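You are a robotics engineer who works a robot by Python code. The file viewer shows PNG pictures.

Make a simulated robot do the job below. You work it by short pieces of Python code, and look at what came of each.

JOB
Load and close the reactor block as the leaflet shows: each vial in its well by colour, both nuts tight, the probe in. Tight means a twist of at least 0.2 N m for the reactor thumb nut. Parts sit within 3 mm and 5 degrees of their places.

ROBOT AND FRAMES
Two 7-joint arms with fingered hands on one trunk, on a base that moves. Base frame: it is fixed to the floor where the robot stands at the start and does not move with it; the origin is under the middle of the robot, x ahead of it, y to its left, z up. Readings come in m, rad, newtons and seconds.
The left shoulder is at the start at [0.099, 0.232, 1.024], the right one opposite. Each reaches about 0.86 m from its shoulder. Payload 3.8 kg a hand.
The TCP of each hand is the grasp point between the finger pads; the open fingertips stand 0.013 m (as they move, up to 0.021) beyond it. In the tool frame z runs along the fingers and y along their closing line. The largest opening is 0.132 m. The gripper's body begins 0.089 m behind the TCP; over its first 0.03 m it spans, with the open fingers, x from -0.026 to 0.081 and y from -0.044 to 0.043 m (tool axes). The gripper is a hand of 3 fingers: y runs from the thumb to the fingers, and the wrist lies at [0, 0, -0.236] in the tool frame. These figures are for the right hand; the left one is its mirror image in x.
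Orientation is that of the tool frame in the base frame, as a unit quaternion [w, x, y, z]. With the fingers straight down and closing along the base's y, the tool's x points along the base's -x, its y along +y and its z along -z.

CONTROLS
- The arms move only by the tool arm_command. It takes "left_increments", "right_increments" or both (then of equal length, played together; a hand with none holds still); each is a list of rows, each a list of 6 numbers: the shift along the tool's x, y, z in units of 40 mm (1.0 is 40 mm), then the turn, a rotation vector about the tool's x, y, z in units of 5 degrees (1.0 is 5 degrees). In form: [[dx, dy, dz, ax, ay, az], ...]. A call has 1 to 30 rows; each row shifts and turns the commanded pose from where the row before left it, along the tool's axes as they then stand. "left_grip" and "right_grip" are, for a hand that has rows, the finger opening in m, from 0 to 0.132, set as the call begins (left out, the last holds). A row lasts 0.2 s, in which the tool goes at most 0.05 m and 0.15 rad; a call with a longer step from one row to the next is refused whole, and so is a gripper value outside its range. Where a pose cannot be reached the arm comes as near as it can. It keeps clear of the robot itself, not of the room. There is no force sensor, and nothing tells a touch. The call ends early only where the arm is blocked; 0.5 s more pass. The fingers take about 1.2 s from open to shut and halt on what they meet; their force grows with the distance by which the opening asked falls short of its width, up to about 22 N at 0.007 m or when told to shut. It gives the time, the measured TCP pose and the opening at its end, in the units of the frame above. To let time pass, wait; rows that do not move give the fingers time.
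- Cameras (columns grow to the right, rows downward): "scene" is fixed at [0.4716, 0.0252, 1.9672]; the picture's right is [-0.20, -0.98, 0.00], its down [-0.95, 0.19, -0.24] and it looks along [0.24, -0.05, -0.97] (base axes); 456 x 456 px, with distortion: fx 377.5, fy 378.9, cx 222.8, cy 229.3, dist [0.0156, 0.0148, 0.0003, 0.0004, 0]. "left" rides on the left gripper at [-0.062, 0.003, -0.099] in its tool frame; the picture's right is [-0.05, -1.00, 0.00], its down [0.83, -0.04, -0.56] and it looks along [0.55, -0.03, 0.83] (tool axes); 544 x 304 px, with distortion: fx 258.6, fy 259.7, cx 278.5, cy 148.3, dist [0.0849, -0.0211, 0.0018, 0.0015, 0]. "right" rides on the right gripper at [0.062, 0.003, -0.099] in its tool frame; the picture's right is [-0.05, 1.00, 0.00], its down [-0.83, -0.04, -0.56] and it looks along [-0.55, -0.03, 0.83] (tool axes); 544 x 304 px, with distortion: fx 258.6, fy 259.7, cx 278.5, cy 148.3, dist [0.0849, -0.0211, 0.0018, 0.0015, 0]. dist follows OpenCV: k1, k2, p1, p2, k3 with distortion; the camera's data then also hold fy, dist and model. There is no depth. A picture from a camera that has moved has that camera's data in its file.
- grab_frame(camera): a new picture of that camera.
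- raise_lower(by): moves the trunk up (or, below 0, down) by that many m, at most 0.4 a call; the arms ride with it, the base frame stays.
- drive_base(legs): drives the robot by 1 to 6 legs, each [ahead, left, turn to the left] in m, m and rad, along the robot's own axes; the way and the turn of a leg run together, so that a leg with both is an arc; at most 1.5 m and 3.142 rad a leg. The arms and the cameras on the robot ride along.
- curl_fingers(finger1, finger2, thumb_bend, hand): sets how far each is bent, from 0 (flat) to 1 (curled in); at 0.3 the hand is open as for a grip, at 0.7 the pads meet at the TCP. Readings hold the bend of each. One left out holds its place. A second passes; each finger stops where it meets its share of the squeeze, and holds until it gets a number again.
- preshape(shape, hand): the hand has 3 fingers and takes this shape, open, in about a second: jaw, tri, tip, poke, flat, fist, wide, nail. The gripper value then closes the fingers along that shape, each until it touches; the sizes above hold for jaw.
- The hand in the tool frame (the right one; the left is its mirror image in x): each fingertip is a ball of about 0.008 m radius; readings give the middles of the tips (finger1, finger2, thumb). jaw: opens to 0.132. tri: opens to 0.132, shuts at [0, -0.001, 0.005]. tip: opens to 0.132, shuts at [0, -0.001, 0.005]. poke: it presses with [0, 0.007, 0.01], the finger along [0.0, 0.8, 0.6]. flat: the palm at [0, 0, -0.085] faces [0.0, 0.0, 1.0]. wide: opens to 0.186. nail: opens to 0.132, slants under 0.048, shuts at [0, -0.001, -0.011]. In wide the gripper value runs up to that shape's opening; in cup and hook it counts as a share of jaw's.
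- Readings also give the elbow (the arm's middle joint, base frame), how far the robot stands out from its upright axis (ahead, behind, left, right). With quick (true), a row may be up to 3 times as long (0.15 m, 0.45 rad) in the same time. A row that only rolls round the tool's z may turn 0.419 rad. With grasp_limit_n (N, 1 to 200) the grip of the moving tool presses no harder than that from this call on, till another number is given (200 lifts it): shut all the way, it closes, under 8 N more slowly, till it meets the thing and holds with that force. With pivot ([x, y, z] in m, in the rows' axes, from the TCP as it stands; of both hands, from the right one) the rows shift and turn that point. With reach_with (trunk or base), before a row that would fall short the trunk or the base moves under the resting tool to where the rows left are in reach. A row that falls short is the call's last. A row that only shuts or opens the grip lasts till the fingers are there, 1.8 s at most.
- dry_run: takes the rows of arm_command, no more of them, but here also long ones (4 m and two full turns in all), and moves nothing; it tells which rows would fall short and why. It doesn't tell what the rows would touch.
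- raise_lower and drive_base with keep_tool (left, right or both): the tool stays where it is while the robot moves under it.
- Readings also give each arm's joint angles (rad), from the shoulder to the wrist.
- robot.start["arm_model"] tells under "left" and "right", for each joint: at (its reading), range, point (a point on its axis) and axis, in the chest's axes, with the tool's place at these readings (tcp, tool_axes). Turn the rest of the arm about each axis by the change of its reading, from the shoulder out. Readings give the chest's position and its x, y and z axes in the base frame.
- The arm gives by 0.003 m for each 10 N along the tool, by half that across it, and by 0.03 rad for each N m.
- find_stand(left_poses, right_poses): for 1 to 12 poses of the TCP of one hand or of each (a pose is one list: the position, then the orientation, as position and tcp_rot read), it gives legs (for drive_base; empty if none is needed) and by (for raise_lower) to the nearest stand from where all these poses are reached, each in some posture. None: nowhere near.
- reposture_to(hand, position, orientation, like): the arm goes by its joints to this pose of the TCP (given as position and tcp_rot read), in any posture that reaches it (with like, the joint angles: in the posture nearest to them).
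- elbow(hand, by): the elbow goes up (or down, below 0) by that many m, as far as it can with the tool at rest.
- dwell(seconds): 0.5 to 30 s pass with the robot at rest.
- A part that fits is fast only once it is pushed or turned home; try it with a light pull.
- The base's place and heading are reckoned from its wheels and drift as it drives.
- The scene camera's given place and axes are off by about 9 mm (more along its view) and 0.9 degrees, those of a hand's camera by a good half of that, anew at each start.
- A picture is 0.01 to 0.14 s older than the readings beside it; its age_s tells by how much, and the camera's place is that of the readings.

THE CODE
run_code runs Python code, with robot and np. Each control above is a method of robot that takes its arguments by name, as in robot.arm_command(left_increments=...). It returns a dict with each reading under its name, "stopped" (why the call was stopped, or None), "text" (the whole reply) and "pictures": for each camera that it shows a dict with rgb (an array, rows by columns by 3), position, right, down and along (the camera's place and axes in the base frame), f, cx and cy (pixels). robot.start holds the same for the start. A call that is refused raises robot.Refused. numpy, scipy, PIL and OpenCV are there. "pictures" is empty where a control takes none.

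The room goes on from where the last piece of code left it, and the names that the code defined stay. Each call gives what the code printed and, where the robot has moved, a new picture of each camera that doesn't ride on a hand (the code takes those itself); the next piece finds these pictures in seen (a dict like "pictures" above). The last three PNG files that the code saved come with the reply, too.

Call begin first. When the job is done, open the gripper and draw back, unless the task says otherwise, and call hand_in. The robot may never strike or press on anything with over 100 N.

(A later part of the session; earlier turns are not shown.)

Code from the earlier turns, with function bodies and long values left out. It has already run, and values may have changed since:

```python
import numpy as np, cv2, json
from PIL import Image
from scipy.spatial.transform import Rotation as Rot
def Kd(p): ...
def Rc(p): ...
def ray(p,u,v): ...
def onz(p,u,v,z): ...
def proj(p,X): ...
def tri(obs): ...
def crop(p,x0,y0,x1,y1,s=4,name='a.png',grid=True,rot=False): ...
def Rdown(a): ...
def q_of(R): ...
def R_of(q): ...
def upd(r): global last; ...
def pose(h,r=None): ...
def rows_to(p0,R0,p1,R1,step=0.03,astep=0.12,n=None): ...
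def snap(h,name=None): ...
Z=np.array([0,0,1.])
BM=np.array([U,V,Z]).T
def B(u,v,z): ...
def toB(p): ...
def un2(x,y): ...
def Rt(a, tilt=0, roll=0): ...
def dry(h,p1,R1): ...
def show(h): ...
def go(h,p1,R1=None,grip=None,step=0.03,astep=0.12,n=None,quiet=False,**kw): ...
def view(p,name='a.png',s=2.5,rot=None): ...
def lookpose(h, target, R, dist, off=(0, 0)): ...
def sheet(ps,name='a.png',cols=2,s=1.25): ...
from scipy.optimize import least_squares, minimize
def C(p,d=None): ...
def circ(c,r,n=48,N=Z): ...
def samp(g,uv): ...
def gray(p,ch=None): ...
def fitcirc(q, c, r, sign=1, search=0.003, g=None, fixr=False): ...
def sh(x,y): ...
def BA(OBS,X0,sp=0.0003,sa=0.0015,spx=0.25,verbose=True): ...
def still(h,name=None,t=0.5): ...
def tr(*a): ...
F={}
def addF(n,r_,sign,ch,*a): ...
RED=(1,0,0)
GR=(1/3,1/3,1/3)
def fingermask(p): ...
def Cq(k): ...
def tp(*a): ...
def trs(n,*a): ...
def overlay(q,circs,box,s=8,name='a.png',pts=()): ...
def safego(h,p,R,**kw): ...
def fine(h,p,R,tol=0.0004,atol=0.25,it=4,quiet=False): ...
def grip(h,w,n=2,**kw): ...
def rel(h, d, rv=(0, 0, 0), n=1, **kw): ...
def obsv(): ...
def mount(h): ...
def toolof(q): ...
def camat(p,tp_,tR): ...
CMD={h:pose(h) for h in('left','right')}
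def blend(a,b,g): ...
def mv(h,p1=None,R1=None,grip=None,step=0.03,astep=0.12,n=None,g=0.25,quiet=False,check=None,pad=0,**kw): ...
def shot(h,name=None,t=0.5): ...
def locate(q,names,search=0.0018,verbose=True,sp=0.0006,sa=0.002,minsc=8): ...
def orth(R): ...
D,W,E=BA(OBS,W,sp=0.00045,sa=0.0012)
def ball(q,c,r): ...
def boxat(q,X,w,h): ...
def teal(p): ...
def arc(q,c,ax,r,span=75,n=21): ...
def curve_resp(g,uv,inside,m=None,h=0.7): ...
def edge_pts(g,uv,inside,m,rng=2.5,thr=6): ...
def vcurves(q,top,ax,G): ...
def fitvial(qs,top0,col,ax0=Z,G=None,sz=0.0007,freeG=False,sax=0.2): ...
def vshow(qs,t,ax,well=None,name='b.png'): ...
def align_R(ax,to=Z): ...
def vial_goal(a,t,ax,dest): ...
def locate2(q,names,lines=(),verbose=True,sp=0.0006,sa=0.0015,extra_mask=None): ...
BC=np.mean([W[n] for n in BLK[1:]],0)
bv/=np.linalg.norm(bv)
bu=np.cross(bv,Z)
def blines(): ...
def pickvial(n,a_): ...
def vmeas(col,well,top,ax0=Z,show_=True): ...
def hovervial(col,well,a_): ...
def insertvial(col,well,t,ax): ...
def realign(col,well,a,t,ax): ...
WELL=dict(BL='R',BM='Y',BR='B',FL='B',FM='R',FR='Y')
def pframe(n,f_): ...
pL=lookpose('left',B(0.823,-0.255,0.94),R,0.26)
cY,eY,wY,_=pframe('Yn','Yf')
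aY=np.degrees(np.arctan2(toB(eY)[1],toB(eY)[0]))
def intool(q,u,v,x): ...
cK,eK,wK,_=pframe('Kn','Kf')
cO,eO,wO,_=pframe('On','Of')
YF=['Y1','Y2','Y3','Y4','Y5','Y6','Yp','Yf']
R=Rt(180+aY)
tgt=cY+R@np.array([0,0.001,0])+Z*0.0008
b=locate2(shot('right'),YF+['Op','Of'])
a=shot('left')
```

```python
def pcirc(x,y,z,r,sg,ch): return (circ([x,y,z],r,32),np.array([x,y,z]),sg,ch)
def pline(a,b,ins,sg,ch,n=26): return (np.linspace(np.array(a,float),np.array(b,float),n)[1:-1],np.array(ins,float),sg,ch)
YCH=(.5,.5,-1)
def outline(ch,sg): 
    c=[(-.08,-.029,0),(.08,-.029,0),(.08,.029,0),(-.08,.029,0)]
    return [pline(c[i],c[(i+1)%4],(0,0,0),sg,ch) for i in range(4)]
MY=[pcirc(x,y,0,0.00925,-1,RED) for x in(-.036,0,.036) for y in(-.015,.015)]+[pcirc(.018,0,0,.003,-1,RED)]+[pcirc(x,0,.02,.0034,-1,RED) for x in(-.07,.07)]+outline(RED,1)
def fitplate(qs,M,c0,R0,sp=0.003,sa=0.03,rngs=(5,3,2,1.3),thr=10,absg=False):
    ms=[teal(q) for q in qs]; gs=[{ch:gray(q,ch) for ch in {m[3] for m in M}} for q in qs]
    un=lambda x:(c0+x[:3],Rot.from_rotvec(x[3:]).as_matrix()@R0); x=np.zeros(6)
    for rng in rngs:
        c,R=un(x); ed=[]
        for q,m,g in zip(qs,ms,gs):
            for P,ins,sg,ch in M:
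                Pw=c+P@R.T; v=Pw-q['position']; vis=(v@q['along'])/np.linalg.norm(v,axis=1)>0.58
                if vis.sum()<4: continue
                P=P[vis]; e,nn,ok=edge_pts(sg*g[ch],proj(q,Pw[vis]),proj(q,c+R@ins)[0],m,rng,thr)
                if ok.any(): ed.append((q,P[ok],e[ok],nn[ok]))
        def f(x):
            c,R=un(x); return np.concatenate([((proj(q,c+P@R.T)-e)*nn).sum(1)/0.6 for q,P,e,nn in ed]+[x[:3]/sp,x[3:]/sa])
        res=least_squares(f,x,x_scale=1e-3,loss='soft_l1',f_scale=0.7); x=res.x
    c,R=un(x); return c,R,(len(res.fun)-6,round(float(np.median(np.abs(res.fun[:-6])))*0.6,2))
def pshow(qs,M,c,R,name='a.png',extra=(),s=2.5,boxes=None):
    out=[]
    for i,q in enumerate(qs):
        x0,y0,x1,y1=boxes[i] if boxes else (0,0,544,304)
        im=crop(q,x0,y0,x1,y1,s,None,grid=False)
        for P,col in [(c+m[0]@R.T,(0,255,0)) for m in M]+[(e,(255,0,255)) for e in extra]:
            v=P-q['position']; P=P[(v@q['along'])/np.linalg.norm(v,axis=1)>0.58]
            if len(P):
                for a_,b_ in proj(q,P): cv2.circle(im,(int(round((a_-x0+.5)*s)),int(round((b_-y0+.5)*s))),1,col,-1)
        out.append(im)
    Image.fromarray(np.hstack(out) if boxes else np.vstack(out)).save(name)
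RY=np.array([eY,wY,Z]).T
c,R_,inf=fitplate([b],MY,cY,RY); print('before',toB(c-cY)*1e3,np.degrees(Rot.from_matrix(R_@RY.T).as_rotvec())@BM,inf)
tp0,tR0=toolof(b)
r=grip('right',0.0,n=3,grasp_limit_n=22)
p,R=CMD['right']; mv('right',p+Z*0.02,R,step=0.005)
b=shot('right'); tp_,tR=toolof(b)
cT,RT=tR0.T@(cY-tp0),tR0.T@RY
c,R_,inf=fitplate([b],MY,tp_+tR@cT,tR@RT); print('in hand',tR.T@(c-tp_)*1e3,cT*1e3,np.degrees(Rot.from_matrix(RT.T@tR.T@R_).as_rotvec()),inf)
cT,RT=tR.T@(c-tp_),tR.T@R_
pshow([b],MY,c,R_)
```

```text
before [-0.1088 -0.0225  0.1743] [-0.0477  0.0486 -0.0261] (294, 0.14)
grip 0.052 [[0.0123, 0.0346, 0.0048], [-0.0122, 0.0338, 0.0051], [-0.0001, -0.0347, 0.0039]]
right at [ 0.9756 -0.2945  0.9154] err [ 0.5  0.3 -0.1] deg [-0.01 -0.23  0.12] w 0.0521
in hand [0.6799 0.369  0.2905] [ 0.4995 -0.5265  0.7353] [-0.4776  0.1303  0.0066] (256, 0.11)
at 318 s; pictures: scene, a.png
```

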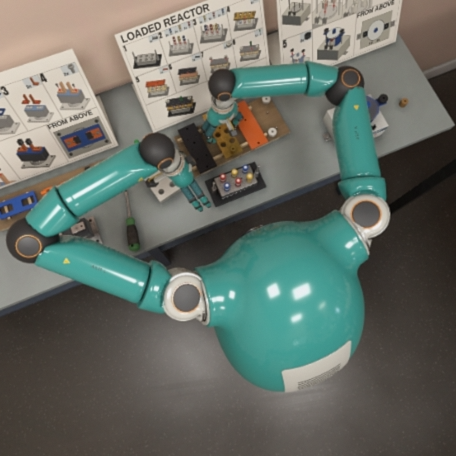

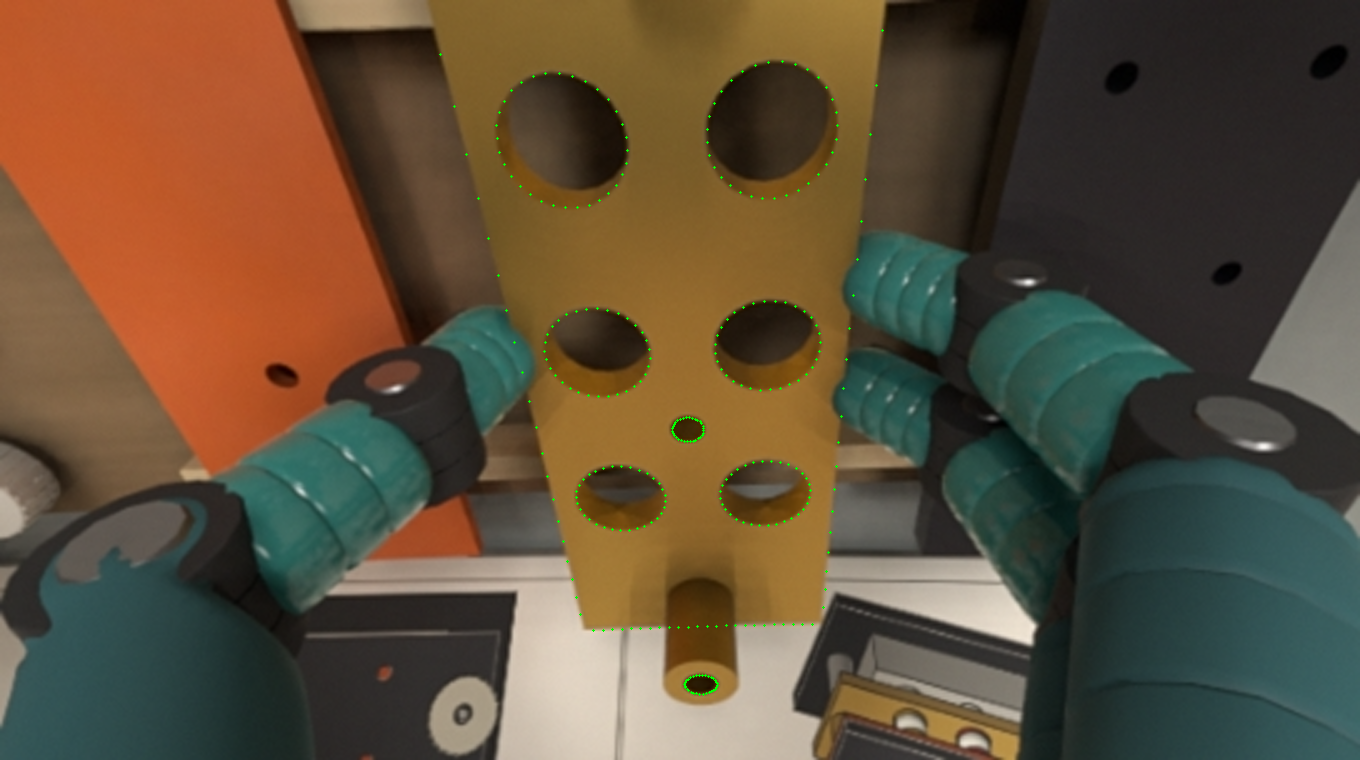

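```python
R=Rt(270,27); pL=B(0.822,-0.125,0.985)
mv('left',pL,R)
RB=np.array([-bv,bu,Z]).T; print(np.linalg.det(RB))
ST=[BC+bv*0.07,BC-bv*0.07]
for s_ in ST: s_[2]=0.9503
def plate_goal(cT,RT,ztop):
    R=RB@RT.T; return np.r_[BC[:2],ztop]-R@cT,R
p,R=CMD['right']; mv('right',np.r_[p[:2],0.985],R,step=0.015)
p,R=plate_goal(cT,RT,0.985)
mv('right',B(0.93,-0.29,0.985),R,step=0.015,astep=0.1)
mv('right',p,R,step=0.015)
p,R=plate_goal(cT,RT,0.968); mv('right',p,R,step=0.006)
a=shot('left');b=shot('right'); tp_,tR=toolof(b)
extra=[circ(s_,0.002,12) for s_ in ST]+[circ(W['T'+n],0.0039,16) for n in WELL]
pshow([a,b],MY,tp_+tR@cT,tR@RT,extra=extra,s=2.2); show('right')
```

```text
left at [ 0.8222 -0.1247  0.9846] err [ 0.2  0.3 -0.4] deg [-0.09  0.12  0.02] w 0.1315
0.9999999999999998
right at [ 0.9763 -0.2933  0.9854] err [1.  1.5 0.4] deg [-0.01 -0.17  0.09] w 0.0521
right at [ 0.9287 -0.2896  0.9852] err [-1.3  0.4  0.2] deg [-0.04  0.22  0.02] w 0.0521
right at [ 0.8228 -0.2772  0.9848] err [ 0.1 -1.1 -0.5] deg [-0.13  0.14  0.18] w 0.052
right at [ 0.8224 -0.2767  0.9679] err [-0.2 -0.6 -0.4] deg [-0.2   0.23  0.27] w 0.052
right uvz [ 0.8224 -0.2766  0.9675] x [-0.0041  0.9999 -0.0103] z [ 0.0033 -0.0103 -0.9999] w 0.052 j [2.339, 0.897, -1.372, 2.119, 1.967, -1.485, 1.714]
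at 328 s; pictures: scene, a.png
```

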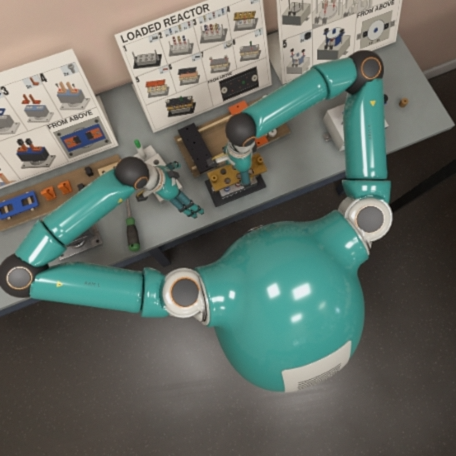

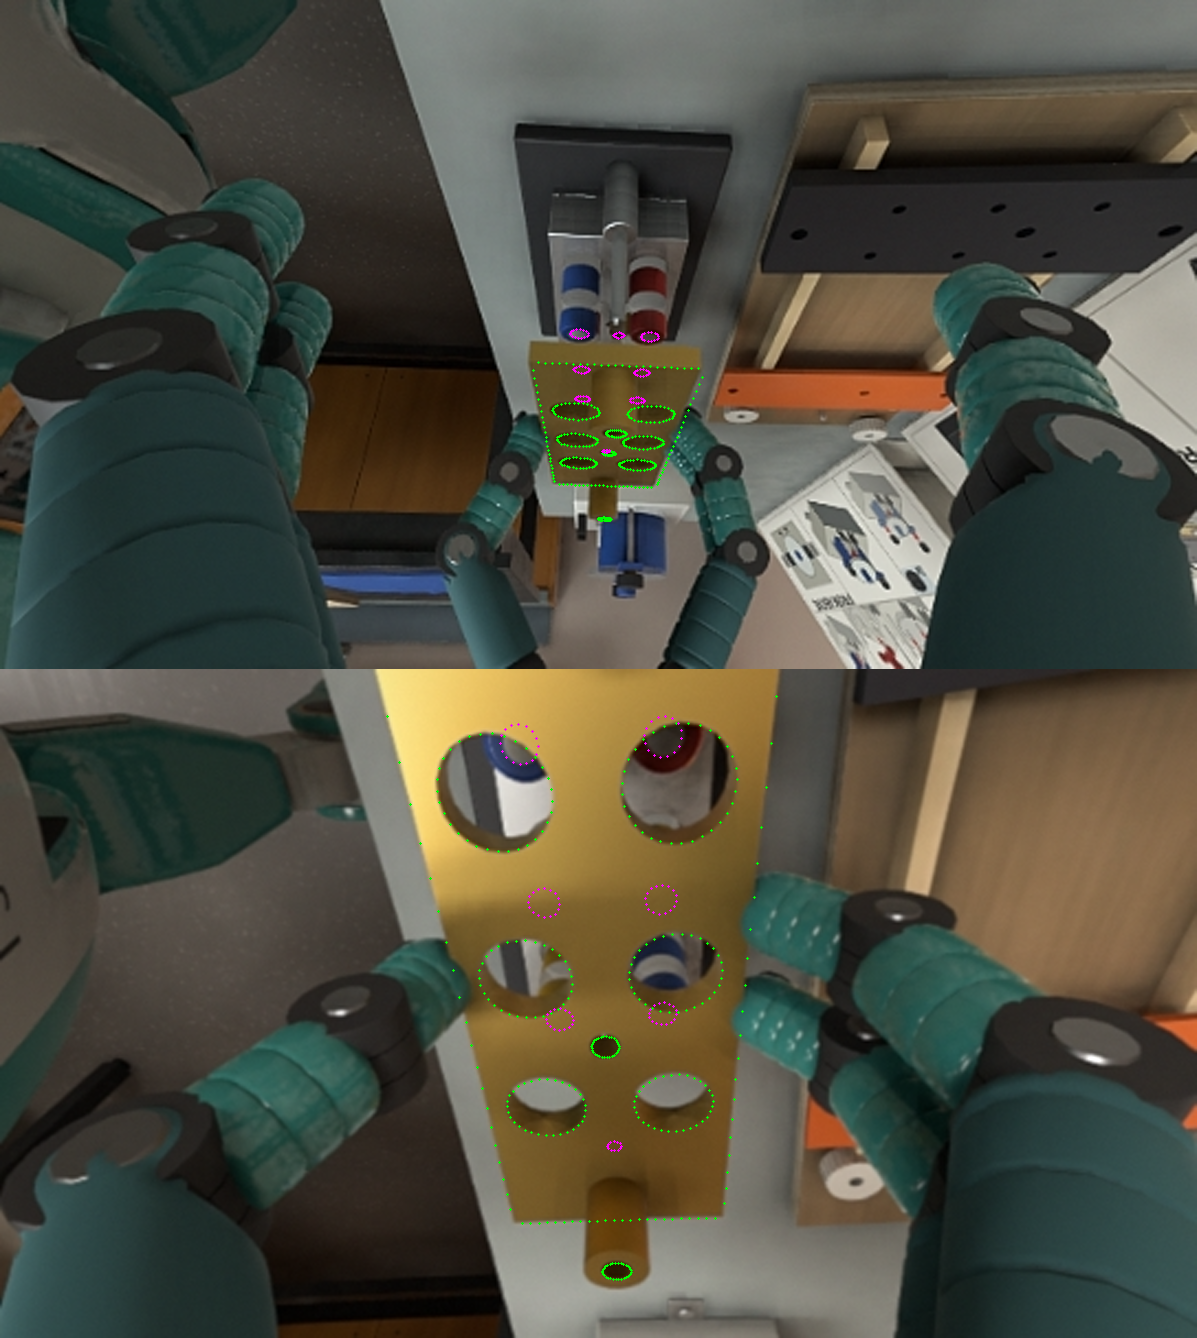

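```python
def scirc(n): return (circ(W[n],F[n]['r'],32),W[n],-F[n]['sign'],F[n]['ch'])
def base_lines(z=0.870):
    c0=np.r_[BC[:2],z]; c=[c0+bu*i*0.045+bv*j*0.085 for i,j in((-1,-1),(-1,1),(1,1),(1,-1))]
    return [pline(c[i],c[(i+1)%4],c0,-1,GR) for i in range(4)]
def occl(q,P,c,R,th,holes):
    o=R.T@(q['position']-c); D=(P-c)@R-o; hid=np.zeros(len(P),bool)
    for z in(0,-th):
        s=(z-o[2])/D[:,2]; X=o+D*s[:,None]
        h=(s<1)&(s>0)&(np.abs(X[:,0])<0.0815)&(np.abs(X[:,1])<0.0305)
        for x,y,r in holes: h&=np.hypot(X[:,0]-x,X[:,1]-y)>r-0.0012
        hid|=h
    return hid
HY=[(x,y,0.00925) for x in(-.036,0,.036) for y in(-.015,.015)]
def joint(qs,M,S,c0,R0,th,holes=(),rngs=(3,2,1.3),thr=10,sp=0.0005,sa=0.0013):
    ms=[teal(q) for q in qs]; gs=[{ch:gray(q,ch) for ch in {m[3] for m in list(M)+list(S)}} for q in qs]
    n=len(qs); un=lambda x:(c0+x[:3],Rot.from_rotvec(x[3:6]).as_matrix()@R0,[C(q,x[6+6*i:12+6*i]) for i,q in enumerate(qs)]); x=np.zeros(6+6*n)
    for rng in rngs:
        c,R,qq=un(x); ed=[]
        for i,(q,m,g) in enumerate(zip(qq,ms,gs)):
            for mov,(P,ins,sg,ch) in [(1,k) for k in M]+[(0,k) for k in S]:
                Pw=c+P@R.T if mov else P; v=Pw-q['position']; vis=(v@q['along'])/np.linalg.norm(v,axis=1)>0.58
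                if vis.sum()<4: continue
                e,nn,ok=edge_pts(sg*g[ch],proj(q,Pw[vis]),proj(q,c+R@ins if mov else ins)[0],m,rng,thr)
                if not mov: ok&=~occl(q,Pw[vis],c,R,th,holes)
                if ok.any(): ed.append((i,mov,P[vis][ok],e[ok],nn[ok]))
        ed2=[(i,mov,np.vstack([k[2] for k in ed if k[:2]==(i,mov)]),np.vstack([k[3] for k in ed if k[:2]==(i,mov)]),np.vstack([k[4] for k in ed if k[:2]==(i,mov)])) for i in range(n) for mov in(0,1) if any(k[:2]==(i,mov) for k in ed)]
        def f(x):
            c,R,qq=un(x); return np.concatenate([((proj(qq[i],c+P@R.T if mov else P)-e)*nn).sum(1)/0.8 for i,mov,P,e,nn in ed2]+[x[:3]/0.005,x[3:6]/0.05,x[6:]/np.tile(np.r_[[sp]*3,[sa]*3],n)])
        res=least_squares(f,x,x_scale=1e-3,loss='soft_l1',f_scale=0.5); x=res.x
    c,R,qq=un(x); print('joint',[(i,mov,len(P)) for i,mov,P,_,_ in ed2],'med',round(float(np.median(np.abs(res.fun[:-len(x)])))*0.8,2),np.round(x[6:]*1e3,1))
    return c,R,qq
def report(c,R,th):
    for nm,s_,x in(('L',ST[0],-.07),('R',ST[1],.07)): print(' hole',nm,np.round(toB(c+R@[x,0,-th]-s_)*1e3,2),end='')
    print(' rot',np.round(np.degrees(Rot.from_matrix(R@RB.T).as_rotvec())@BM,2),'top z',round(c[2],4))
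SS=[scirc('T'+n) for n in WELL]+base_lines()+[scirc(n) for n in('On','Op')]
c,R_,(a,b)=joint([a,b],MY,SS,tp_+tR@cT,tR@RT,0.008,HY); report(c,R_,0.008)
extra=[circ(s_,0.002,12) for s_ in ST]+[k[0] for k in SS]
pshow([a,b],MY,c,R_,extra=extra,s=5,boxes=[(220,50,345,250),(190,0,320,200)])
```

```text
joint [(0, 0, 186), (0, 1, 256), (1, 0, 30), (1, 1, 196)] med 0.18 [ 0.7 -0.4 -1.6 -0.5 -0.8  1.5 -0.5 -0.1  0.  -0.6 -1.1  0.3]
 hole L [-0.75 -0.31  8.61] hole R [-0.14 -0.31  8.73] rot [-0.05  0.24  0.25] top z 0.967
at 328 s; pictures: a.png
```

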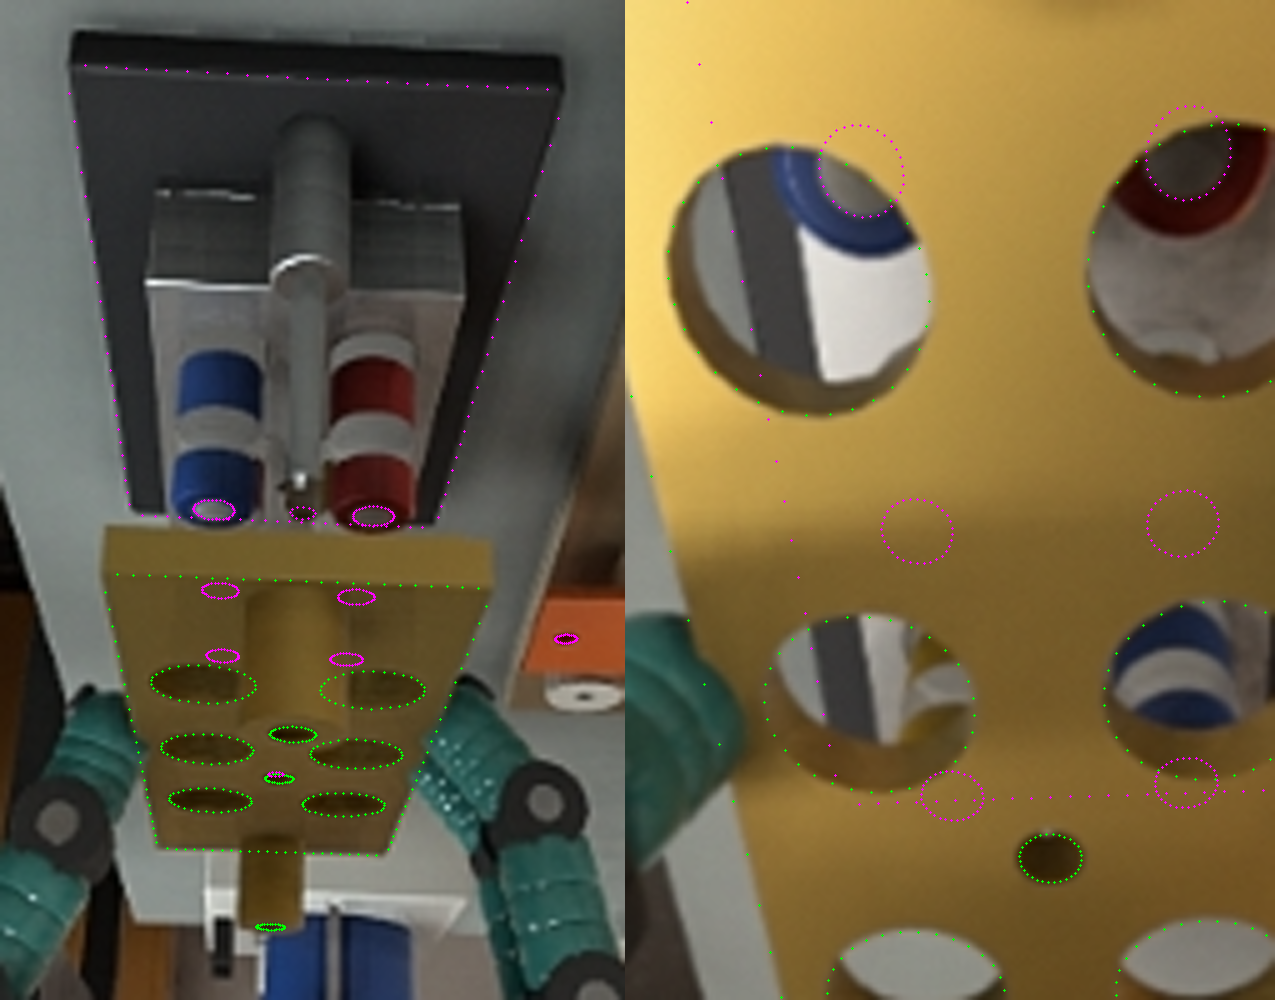

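```python
def pmeas(M,th,holes,S=None,show_=True):
    global cT,RT
    a=shot('left');b=shot('right'); tp_,tR=toolof(b)
    c,R_,(a,b)=joint([a,b],M,S or SS,tp_+tR@cT,tR@RT,th,holes); report(c,R_,th)
    tp_,tR=toolof(b); c2,R2=tR.T@(c-tp_),tR.T@R_
    print(' in-hand change mm',np.round((c2-cT)*1e3,2),'deg',np.round(np.degrees(Rot.from_matrix(R2@RT.T).as_rotvec()),2)); cT,RT=c2,R2
    if show_: pshow([a,b],M,c,R_,extra=[circ(s_,0.002,12) for s_ in ST],s=4,boxes=[(200,40,365,290),(180,0,355,250)])
    return c,R_,a,b
def pmove(c,R_,ztop,step=0.003,gain=1.0):
    # move the held plate from its measured pose to over the studs, top at ztop
    p,R=CMD['right']; A=Rot.from_rotvec(gain*Rot.from_matrix(RB@R_.T).as_rotvec()).as_matrix()
    dest=np.r_[c[:2]+gain*(BC[:2]-c[:2]),ztop]; piv=p+R@cT
    mv('right',piv+(dest-c)+A@(p-piv),A@R,step=step,g=0)
tp_,tR=toolof(b); cT,RT=tR.T@(c-tp_),tR.T@R_
pmove(c,R_,0.9603)
c,R_,a,b=pmeas(MY,0.008,HY)
```

```text
right at [ 0.8231 -0.2758  0.9606] err [ 0.1  0.1 -0.9] deg [ 0.43  0.19 -0.12] w 0.052
joint [(0, 0, 107), (0, 1, 261), (1, 0, 33), (1, 1, 187)] med 0.18 [ 0.5  0.5 -0.3  0.3 -0.4  0.  -0.6 -0.9 -0.1 -0.2 -0.3  0. ]
 hole L [0.11 0.11 2.93] hole R [-0.61  0.12  1.76] rot [ 0.48  0.08 -0.29] top z 0.9606
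 in-hand change mm [-0.01  0.01 -0.01] deg [0.12 0.02 0.02]
at 330 s; pictures: scene, a.png
```

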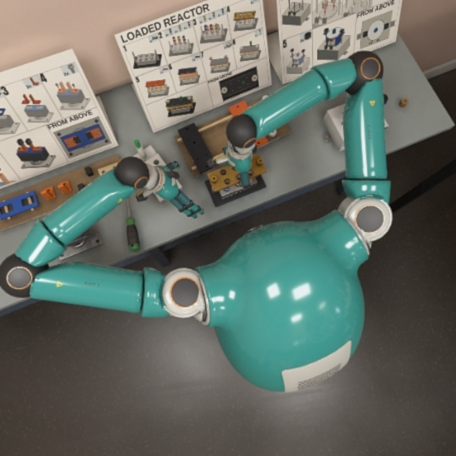

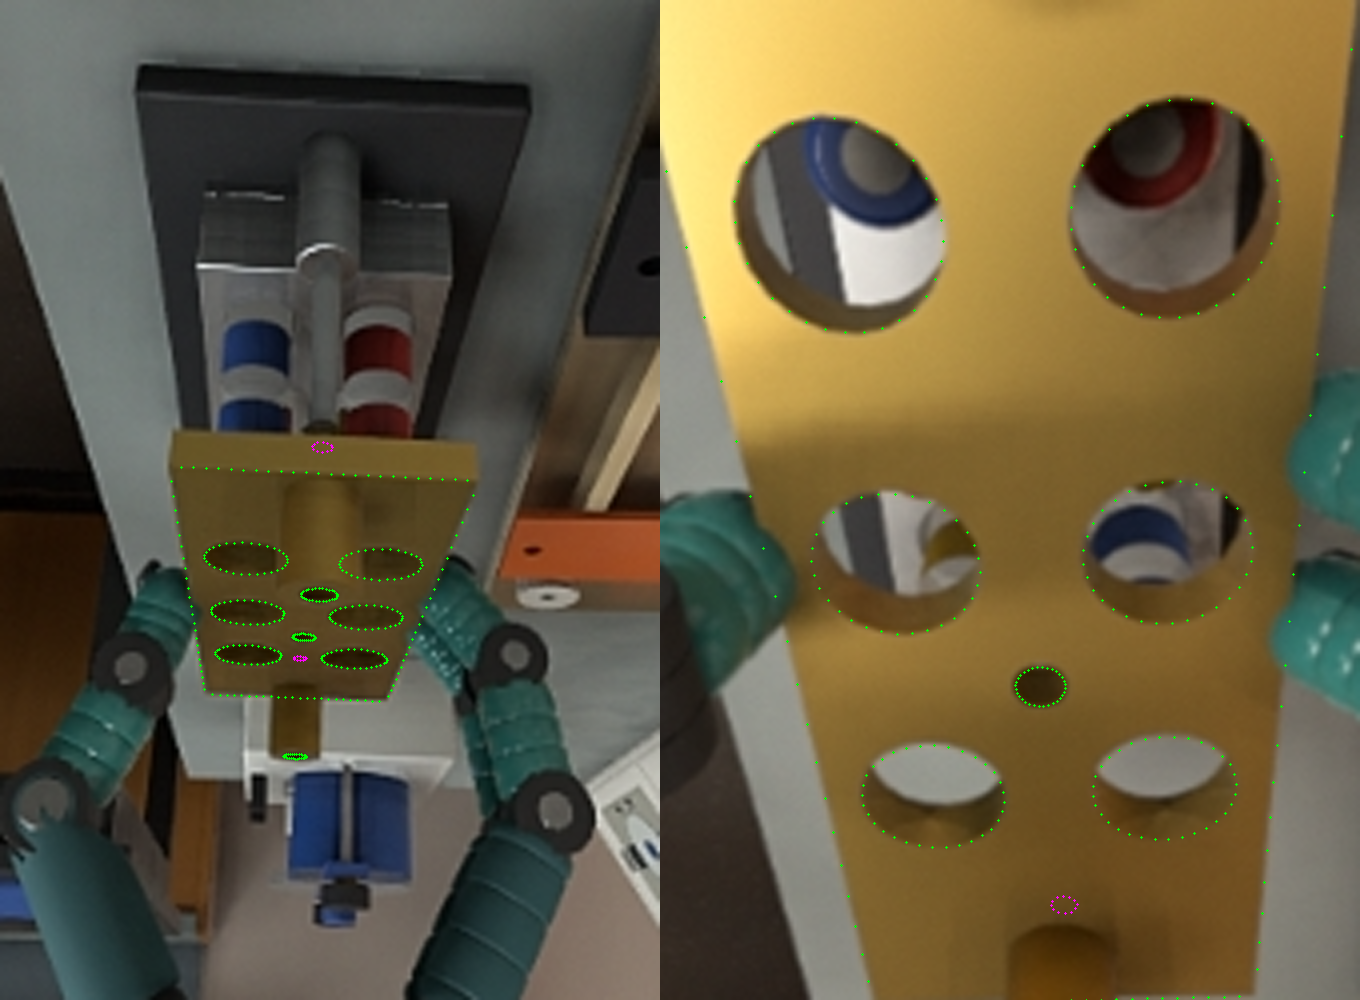

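```python
pmove(c,R_,0.952,step=0.0015,gain=0.6)
c,R_,a,b=pmeas(MY,0.008,HY)
```

```text
right at [ 0.8236 -0.2758  0.9521] err [ 0.5  0.2 -0.8] deg [ 0.04 -0.03 -0.29] w 0.052
joint [(0, 0, 100), (0, 1, 263), (1, 0, 46), (1, 1, 201)] med 0.19 [ 0.6  0.4 -0.4  0.1 -0.5  0.1 -0.2 -0.1  0.3 -0.2 -0.2  0.2]
 hole L [ 0.46  0.02 -6.19] hole R [-0.21  0.02 -5.8 ] rot [-0.16 -0.11 -0.27] top z 0.9523
 in-hand change mm [-0.01 -0.    0.02] deg [0.04 0.01 0.01]
at 332 s; pictures: scene, a.png
```

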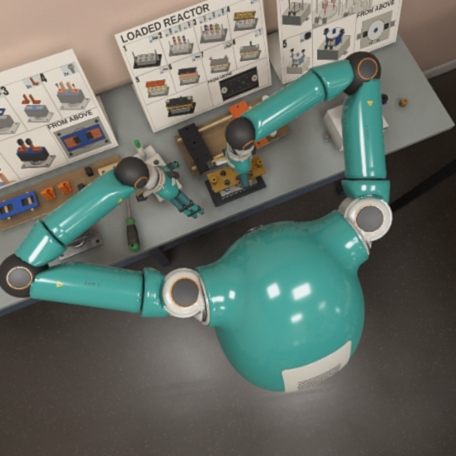

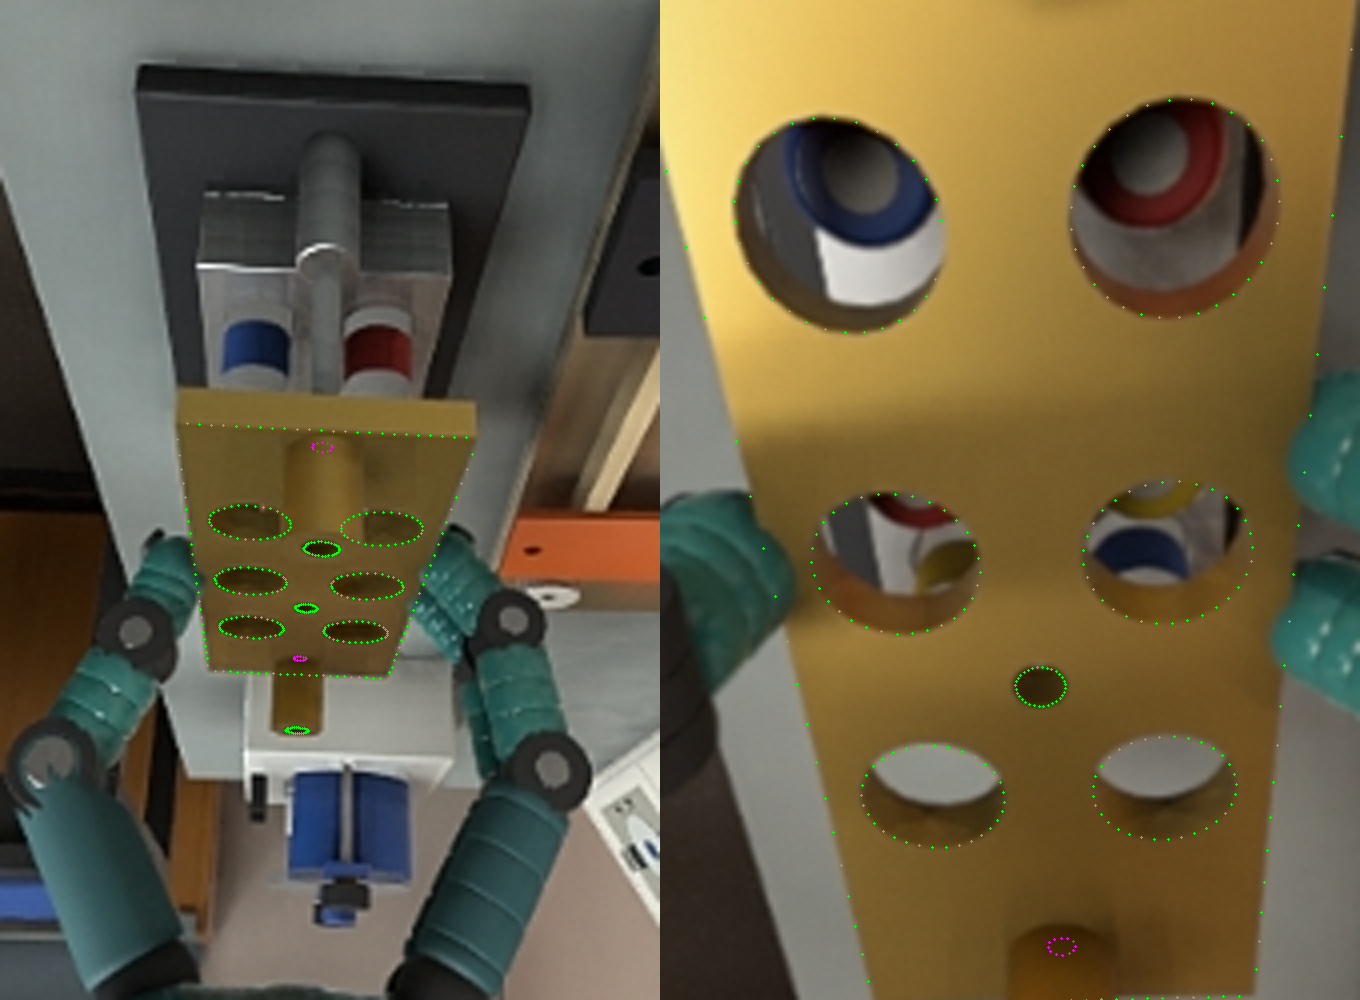

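```python
def pdown(M,th,holes,zs,S=None,step=0.002):
    global c,R_,a,b
    for z in zs:
        c0,R0=cT.copy(),RT.copy()
        pmove(c,R_,z,step=step,gain=0.4)
        c,R_,a,b=pmeas(M,th,holes,S)
        if c[2]-z>0.0015 or np.linalg.norm(cT-c0)>0.0008 or np.degrees(Rot.from_matrix(RT@R0.T).magnitude())>0.8:
            print('resistance at',z); break
pdown(MY,0.008,HY,[0.9425,0.937,0.928,0.920,0.914])
```

```text
right at [ 0.8218 -0.2759  0.9431] err [-1.3  0.1  0. ] deg [-0.03 -0.06  0.08] w 0.052
joint [(0, 0, 89), (0, 1, 230), (1, 0, 146), (1, 1, 217)] med 0.13 [ 0.6  0.2 -0.2 -0.1 -0.6  0.7  0.6 -0.5  0.2 -0.1 -0.3  1.2]
 hole L [ -0.09   0.13 -16.29] hole R [  0.29   0.13 -15.94] rot [-0.14 -0.29  0.15] top z 0.9422
 in-hand change mm [0.02 0.01 0.02] deg [-0.09 -0.02 -0.01]
right at [ 0.8237 -0.2749  0.9371] err [ 0.6  1.1 -0.8] deg [-0.08 -0.18  0.14] w 0.052
joint [(0, 0, 121), (0, 1, 204), (1, 0, 203), (1, 1, 238)] med 0.19 [ 0.8 -0.3 -1.5 -0.3 -0.3  2.4 -0.9  0.   0.1 -1.3  0.1  0.4]
 hole L [  0.05  -0.07 -21.6 ] hole R [  0.44  -0.07 -20.86] rot [-0.3  -0.29  0.16] top z 0.9371
 in-hand change mm [-0.06 -0.02  0.15] deg [-0.05 -0.06 -0.01]
right at [ 0.8227 -0.2768  0.9282] err [-0.2 -0.7 -0.6] deg [-0.2  -0.29  0.2 ] w 0.052
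joint [(0, 0, 249), (0, 1, 136), (1, 0, 217), (1, 1, 161)] med 0.22 [ 0.9 -0.4 -1.2 -0.9 -0.7  1.7 -0.1 -1.  -0.  -1.   0.2  0.1]
 hole L [ -0.31  -0.48 -31.04] hole R [  0.29  -0.48 -30.64] rot [-0.17 -0.65  0.25] top z 0.9275
 in-hand change mm [ 0.04 -0.01  0.06] deg [-0.35  0.12 -0.07]
right at [ 0.8235 -0.2766  0.9215] err [ 0.5 -0.7  0.1] deg [ 0.01 -0.18  0.39] w 0.052
joint [(0, 0, 255), (0, 1, 96), (1, 0, 233), (1, 1, 102)] med 0.21 [ 0.8 -0.4 -1.3 -0.2 -0.1  2.4 -0.5 -0.2  0.6 -0.2  0.1  1.6]
 hole L [ -0.21  -0.19 -38.08] hole R [  0.7   -0.19 -38.13] rot [ 0.02 -0.59  0.37] top z 0.9202
 in-hand change mm [ 0.17  0.07 -0.13] deg [-0.35 -0.1  -0.15]
right at [ 0.8235 -0.2763  0.916 ] err [ 0.6 -0.5  0.8] deg [0.23 0.06 0.04] w 0.0521
joint [(0, 0, 251), (0, 1, 80), (1, 0, 233), (1, 1, 138)] med 0.2 [ 0.6 -0.5 -1.2 -1.   0.4  1.6 -0.5 -0.6  0.7 -0.5  0.1  2.2]
 hole L [  0.5    0.11 -43.89] hole R [ -0.42   0.11 -44.1 ] rot [ 0.09  0.7  -0.38] top z 0.9143
 in-hand change mm [-0.07 -0.07  0.22] deg [ 0.85 -0.16  0.21]
resistance at 0.914
at 343 s; pictures: scene, a.png
```

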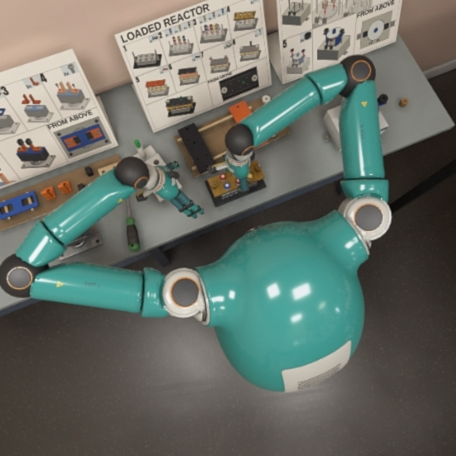

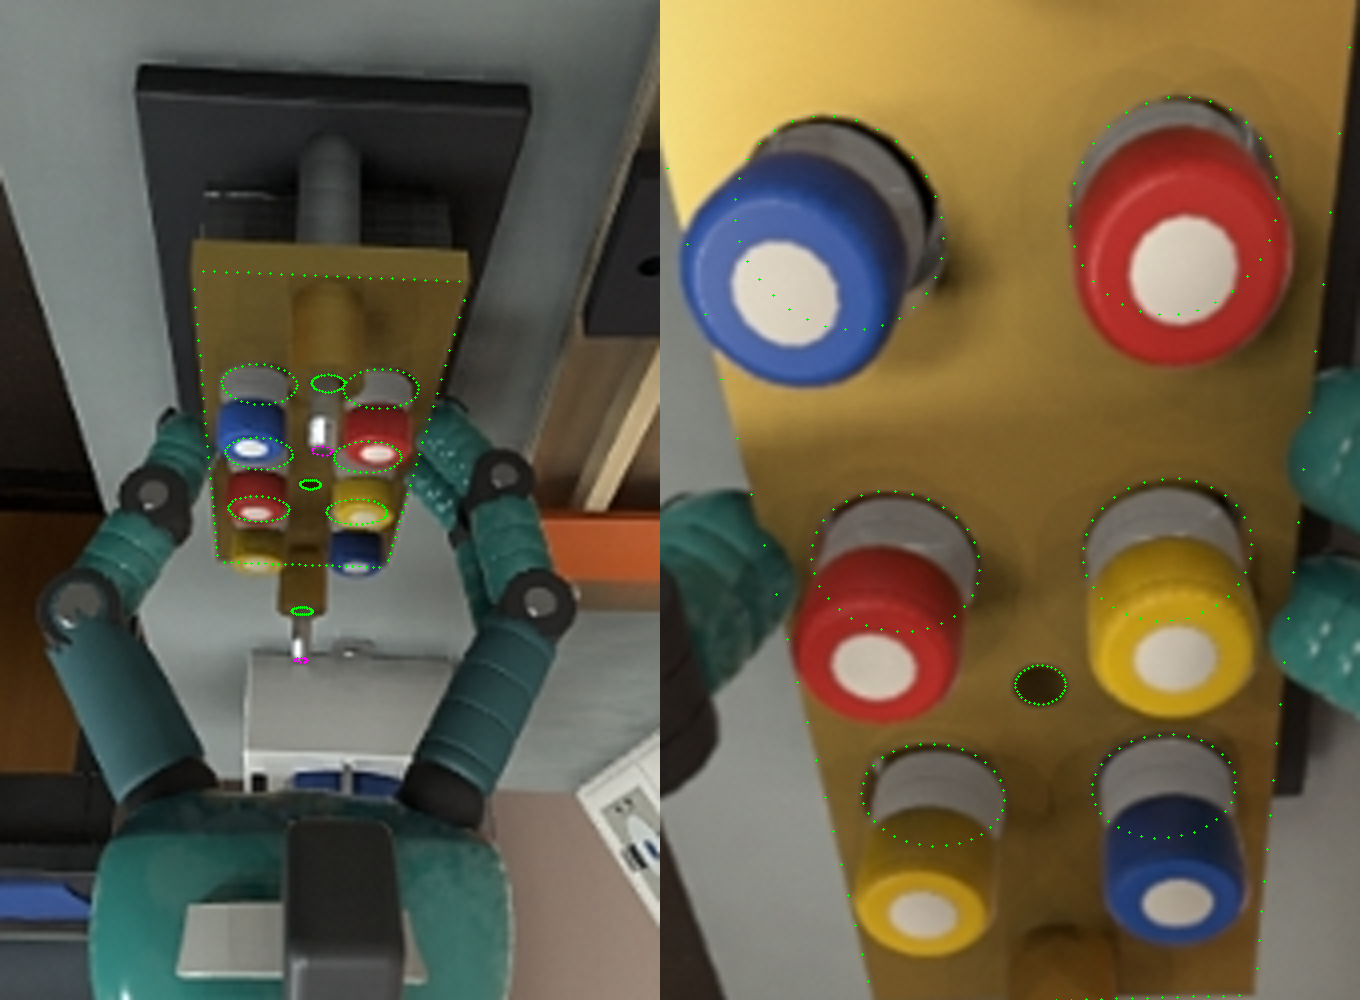

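```python
p,R=CMD['right']; mv('right',p-Z*0.0025,R,g=0,step=0.0015)
c,R_,a,b=pmeas(MY,0.008,HY)
grip('right',0.072,n=3)
p,R=CMD['right']; mv('right',p+Z*0.07,R,step=0.012)
a=shot('left');b=shot('right')
c,R_,(a,b)=joint([a,b],MY[6:],SS,np.r_[BC[:2],0.912],RB,0.008,HY); report(c,R_,0.008)
pshow([a,b],MY,c,R_,extra=[circ(s_,0.002,12) for s_ in ST],s=4,boxes=[(200,40,365,290),(180,0,355,250)])
```

```text
right at [ 0.8236 -0.2762  0.9127] err [ 0.6 -0.4  0. ] deg [ 0.23  0.05 -0.03] w 0.0521
joint [(0, 0, 251), (0, 1, 105), (1, 0, 233), (1, 1, 145)] med 0.19 [ 0.5 -0.6 -0.9 -1.4  0.5  1.6 -0.9  0.2 -0.4 -0.4 -0.4  1.5]
 hole L [  0.54   0.02 -45.71] hole R [ -0.23   0.02 -45.48] rot [-0.09  0.38 -0.32] top z 0.9127
 in-hand change mm [-0.03 -0.06 -0.32] deg [-0.31 -0.15 -0.04]
grip 0.0712 [[0.012, 0.0443, 0.0051], [-0.0123, 0.0437, 0.0059], [0.0004, -0.0454, 0.0042]]
right at [ 0.8229 -0.2773  0.9826] err [-0.  -1.5 -0.1] deg [ 0.23  0.05 -0.03] w 0.0712
joint [(0, 0, 298), (0, 1, 77), (1, 0, 250), (1, 1, 79)] med 0.2 [ 0.6 -0.7 -1.2 -1.7  0.1  2.4 -0.4 -0.4 -0.9 -0.5 -2.1  0.1]
 hole L [  0.72  -0.07 -45.88] hole R [ -0.52  -0.06 -45.1 ] rot [-0.32  0.1  -0.51] top z 0.9128
at 349 s; pictures: scene, a.png
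```

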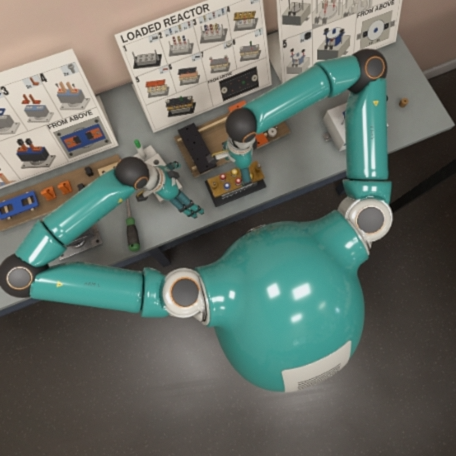

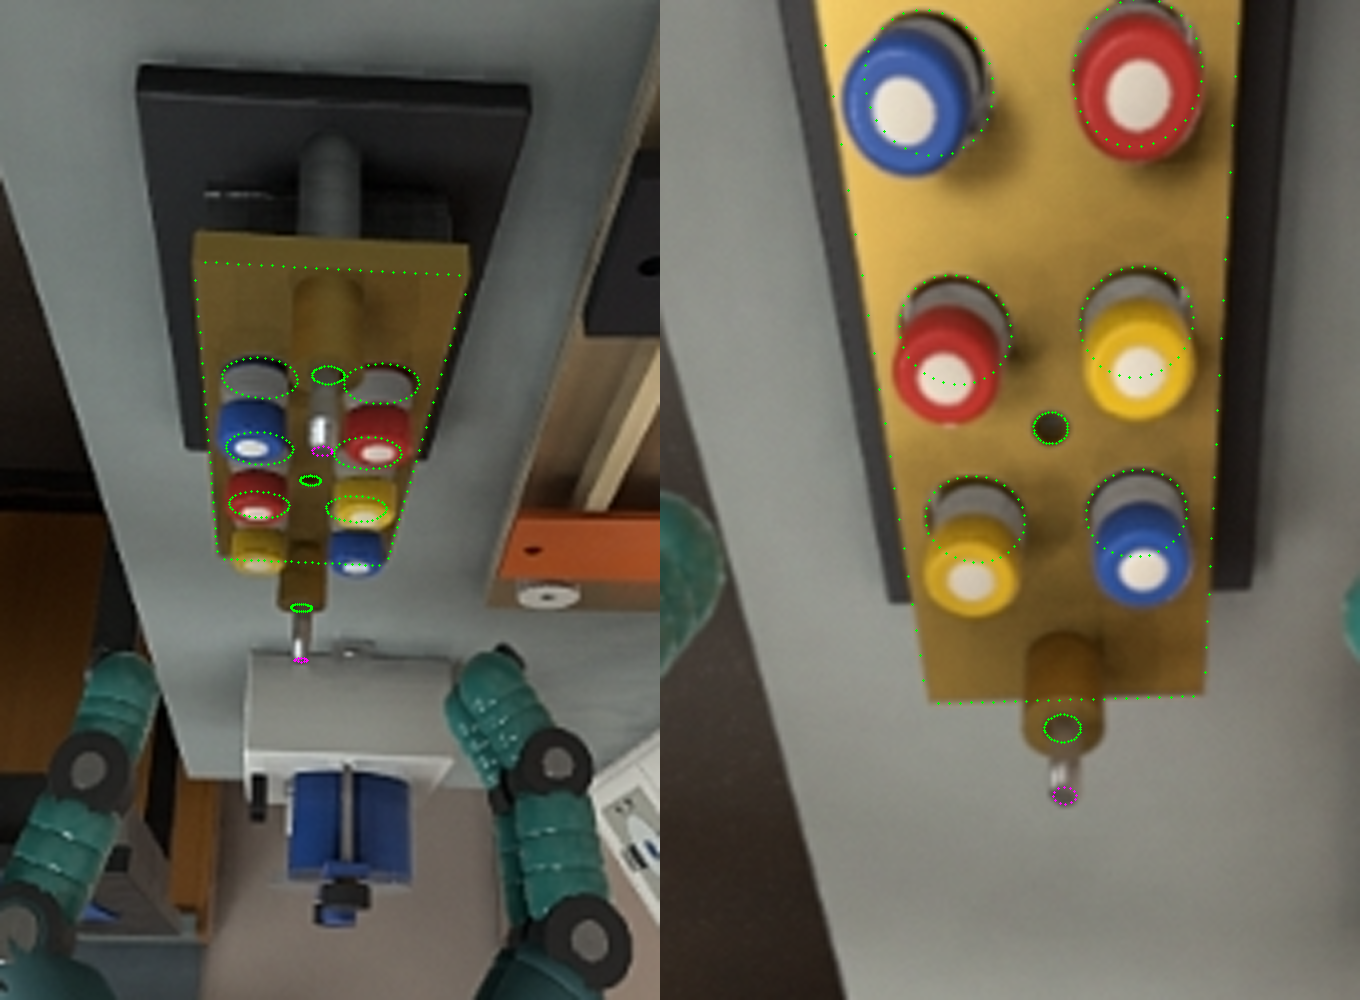

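```python
cYf,RYf=c.copy(),R_.copy(); cYf=np.r_[BC[:2],0.9125]; RYf=RB.copy()
OCH=(1,-.5,-.5)
MO=[pcirc(.018,0,0,.003,-1,RED)]+[pcirc(x,0,0,.0033,-1,RED) for x in(-.07,.07)]+outline(OCH,1)
cO,eO,wO,_=pframe('On','Of'); cO[2]=0.8907; RO=np.array([eO,wO,Z]).T
aO=np.degrees(np.arctan2(toB(eO)[1],toB(eO)[0]))
def approach_plate(M,c0,R0,th,a_):
    p,R=CMD['right']; mv('right',np.r_[p[:2],1.0],R,quiet=True)
    R=Rt(180+a_); mv('right',np.r_[c0[:2],1.0],R,grip=0.066)
    tgt=c0+R@np.array([0,0.0005,0])+Z*(0.0047-th/2)
    mv('right',tgt+Z*0.02,R,step=0.015)
    for k in range(2):
        b=shot('right'); c,R_,inf=fitplate([b],M,c0,R0,sp=0.001,sa=0.003,rngs=(4,2,1.3))
        tp_,tR=toolof(b); A=R0@R_.T; est=(c0+A@(tp_-c),A@tR)
        print('plate offset',np.round(toB(c-c0)*1e3,2),inf,'hand err',np.round(toB(est[0]-tgt)*1e3,2),np.round(np.degrees(Rot.from_matrix(R.T@est[1]).as_rotvec()),2))
        if k==0: CMD['right']=est; mv('right',tgt,R,step=0.006,g=0)
    pshow([b],M,c,R_); return tR.T@(c-tp_),tR.T@R_
cT,RT=approach_plate(MO,cO,RO,0.004,aO); print(cT)
```

```text
right at [ 0.9812 -0.3871  0.9999] err [-0.3 -1.4 -0.1] deg [-0.13 -0.22 -0.05] w 0.0647
right at [ 0.9829 -0.3852  0.9131] err [ 1.6  0.  -0.3] deg [-0.13 -0.22 -0.17] w 0.0647
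plate offset [-0.35  0.36  0.78] (127, 0.11) hand err [ 1.07 -0.96 19.02] [ 0.18 -0.24  0.14]
right at [ 0.9814 -0.3837  0.894 ] err [-0.   1.4  0.6] deg [ 0.13  0.34 -0.17] w 0.0647
plate offset [0.87 1.18 0.84] (129, 0.18) hand err [-0.84 -0.26  0.2 ] [-0.1   0.25  0.12]
[-0.0009 -0.0003  0.0029]
at 356 s; pictures: scene, a.png
```

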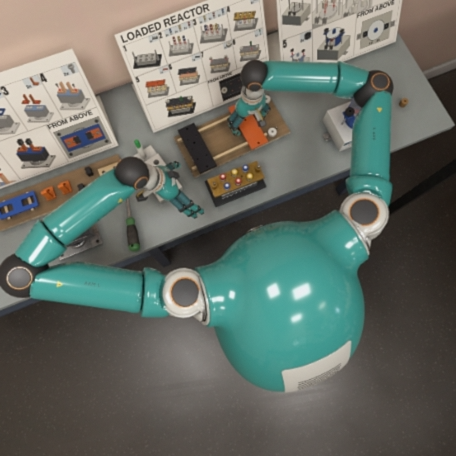

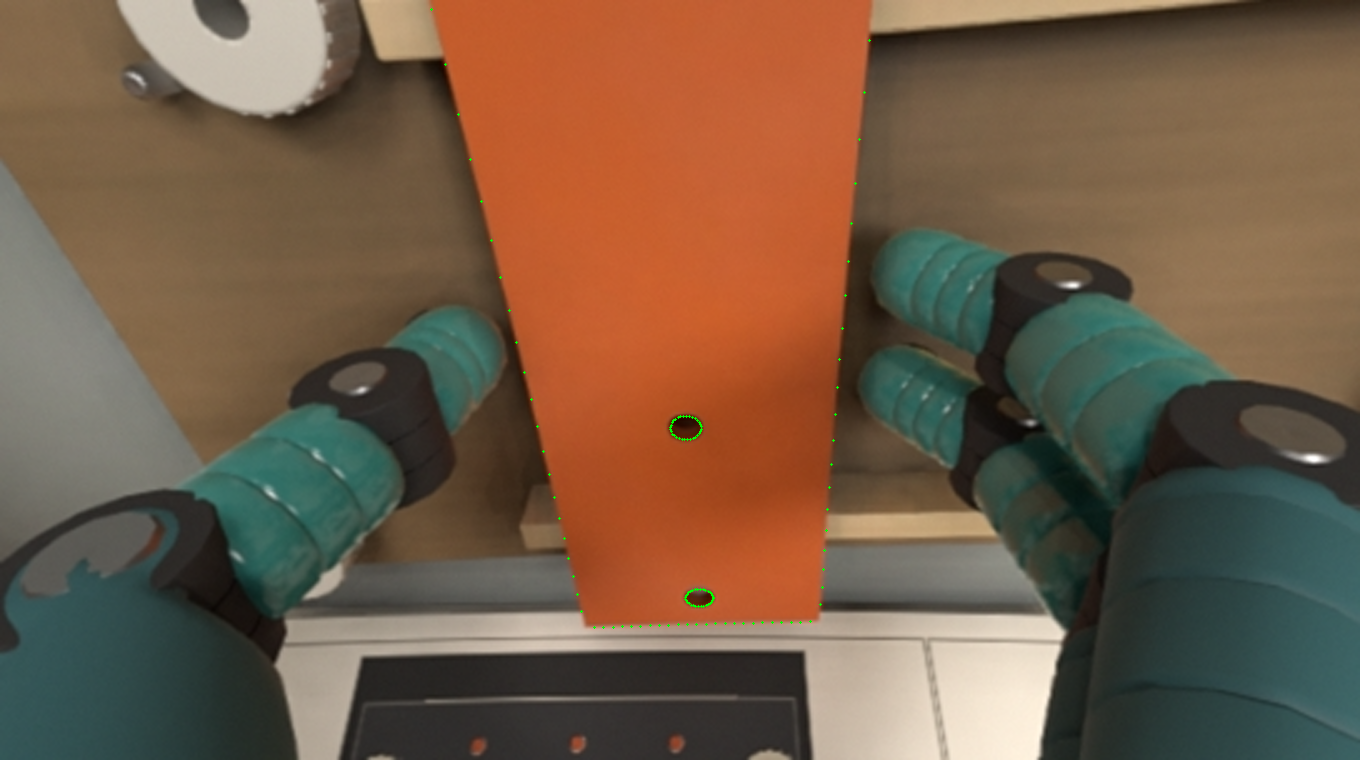

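```python
def grab_plate(M,f):
    global cT,RT
    r=grip('right',0.0,n=3,grasp_limit_n=f)
    p,R=CMD['right']; mv('right',p+Z*0.02,R,step=0.005)
    b=shot('right'); tp_,tR=toolof(b)
    c,R_,inf=fitplate([b],M,tp_+tR@cT,tR@RT); print('in hand',tR.T@(c-tp_)*1e3,cT*1e3,np.degrees(Rot.from_matrix(RT.T@tR.T@R_).as_rotvec()),inf)
    cT,RT=tR.T@(c-tp_),tR.T@R_
    pshow([b,shot('left')],M,c,R_,s=2)
grab_plate(MO,15)
```

```text
grip 0.0526 [[0.0122, 0.0335, 0.0055], [-0.0125, 0.0341, 0.005], [-0.0001, -0.0357, 0.0041]]
right at [ 0.9808 -0.3843  0.9142] err [-0.6  0.8  0.8] deg [ 0.13  0.34 -0.17] w 0.0528
in hand [-0.8793  0.5001  2.9659] [-0.8678 -0.3028  2.8915] [-0.6047 -0.0674 -0.0682] (115, 0.18)
at 360 s; pictures: scene, a.png
```

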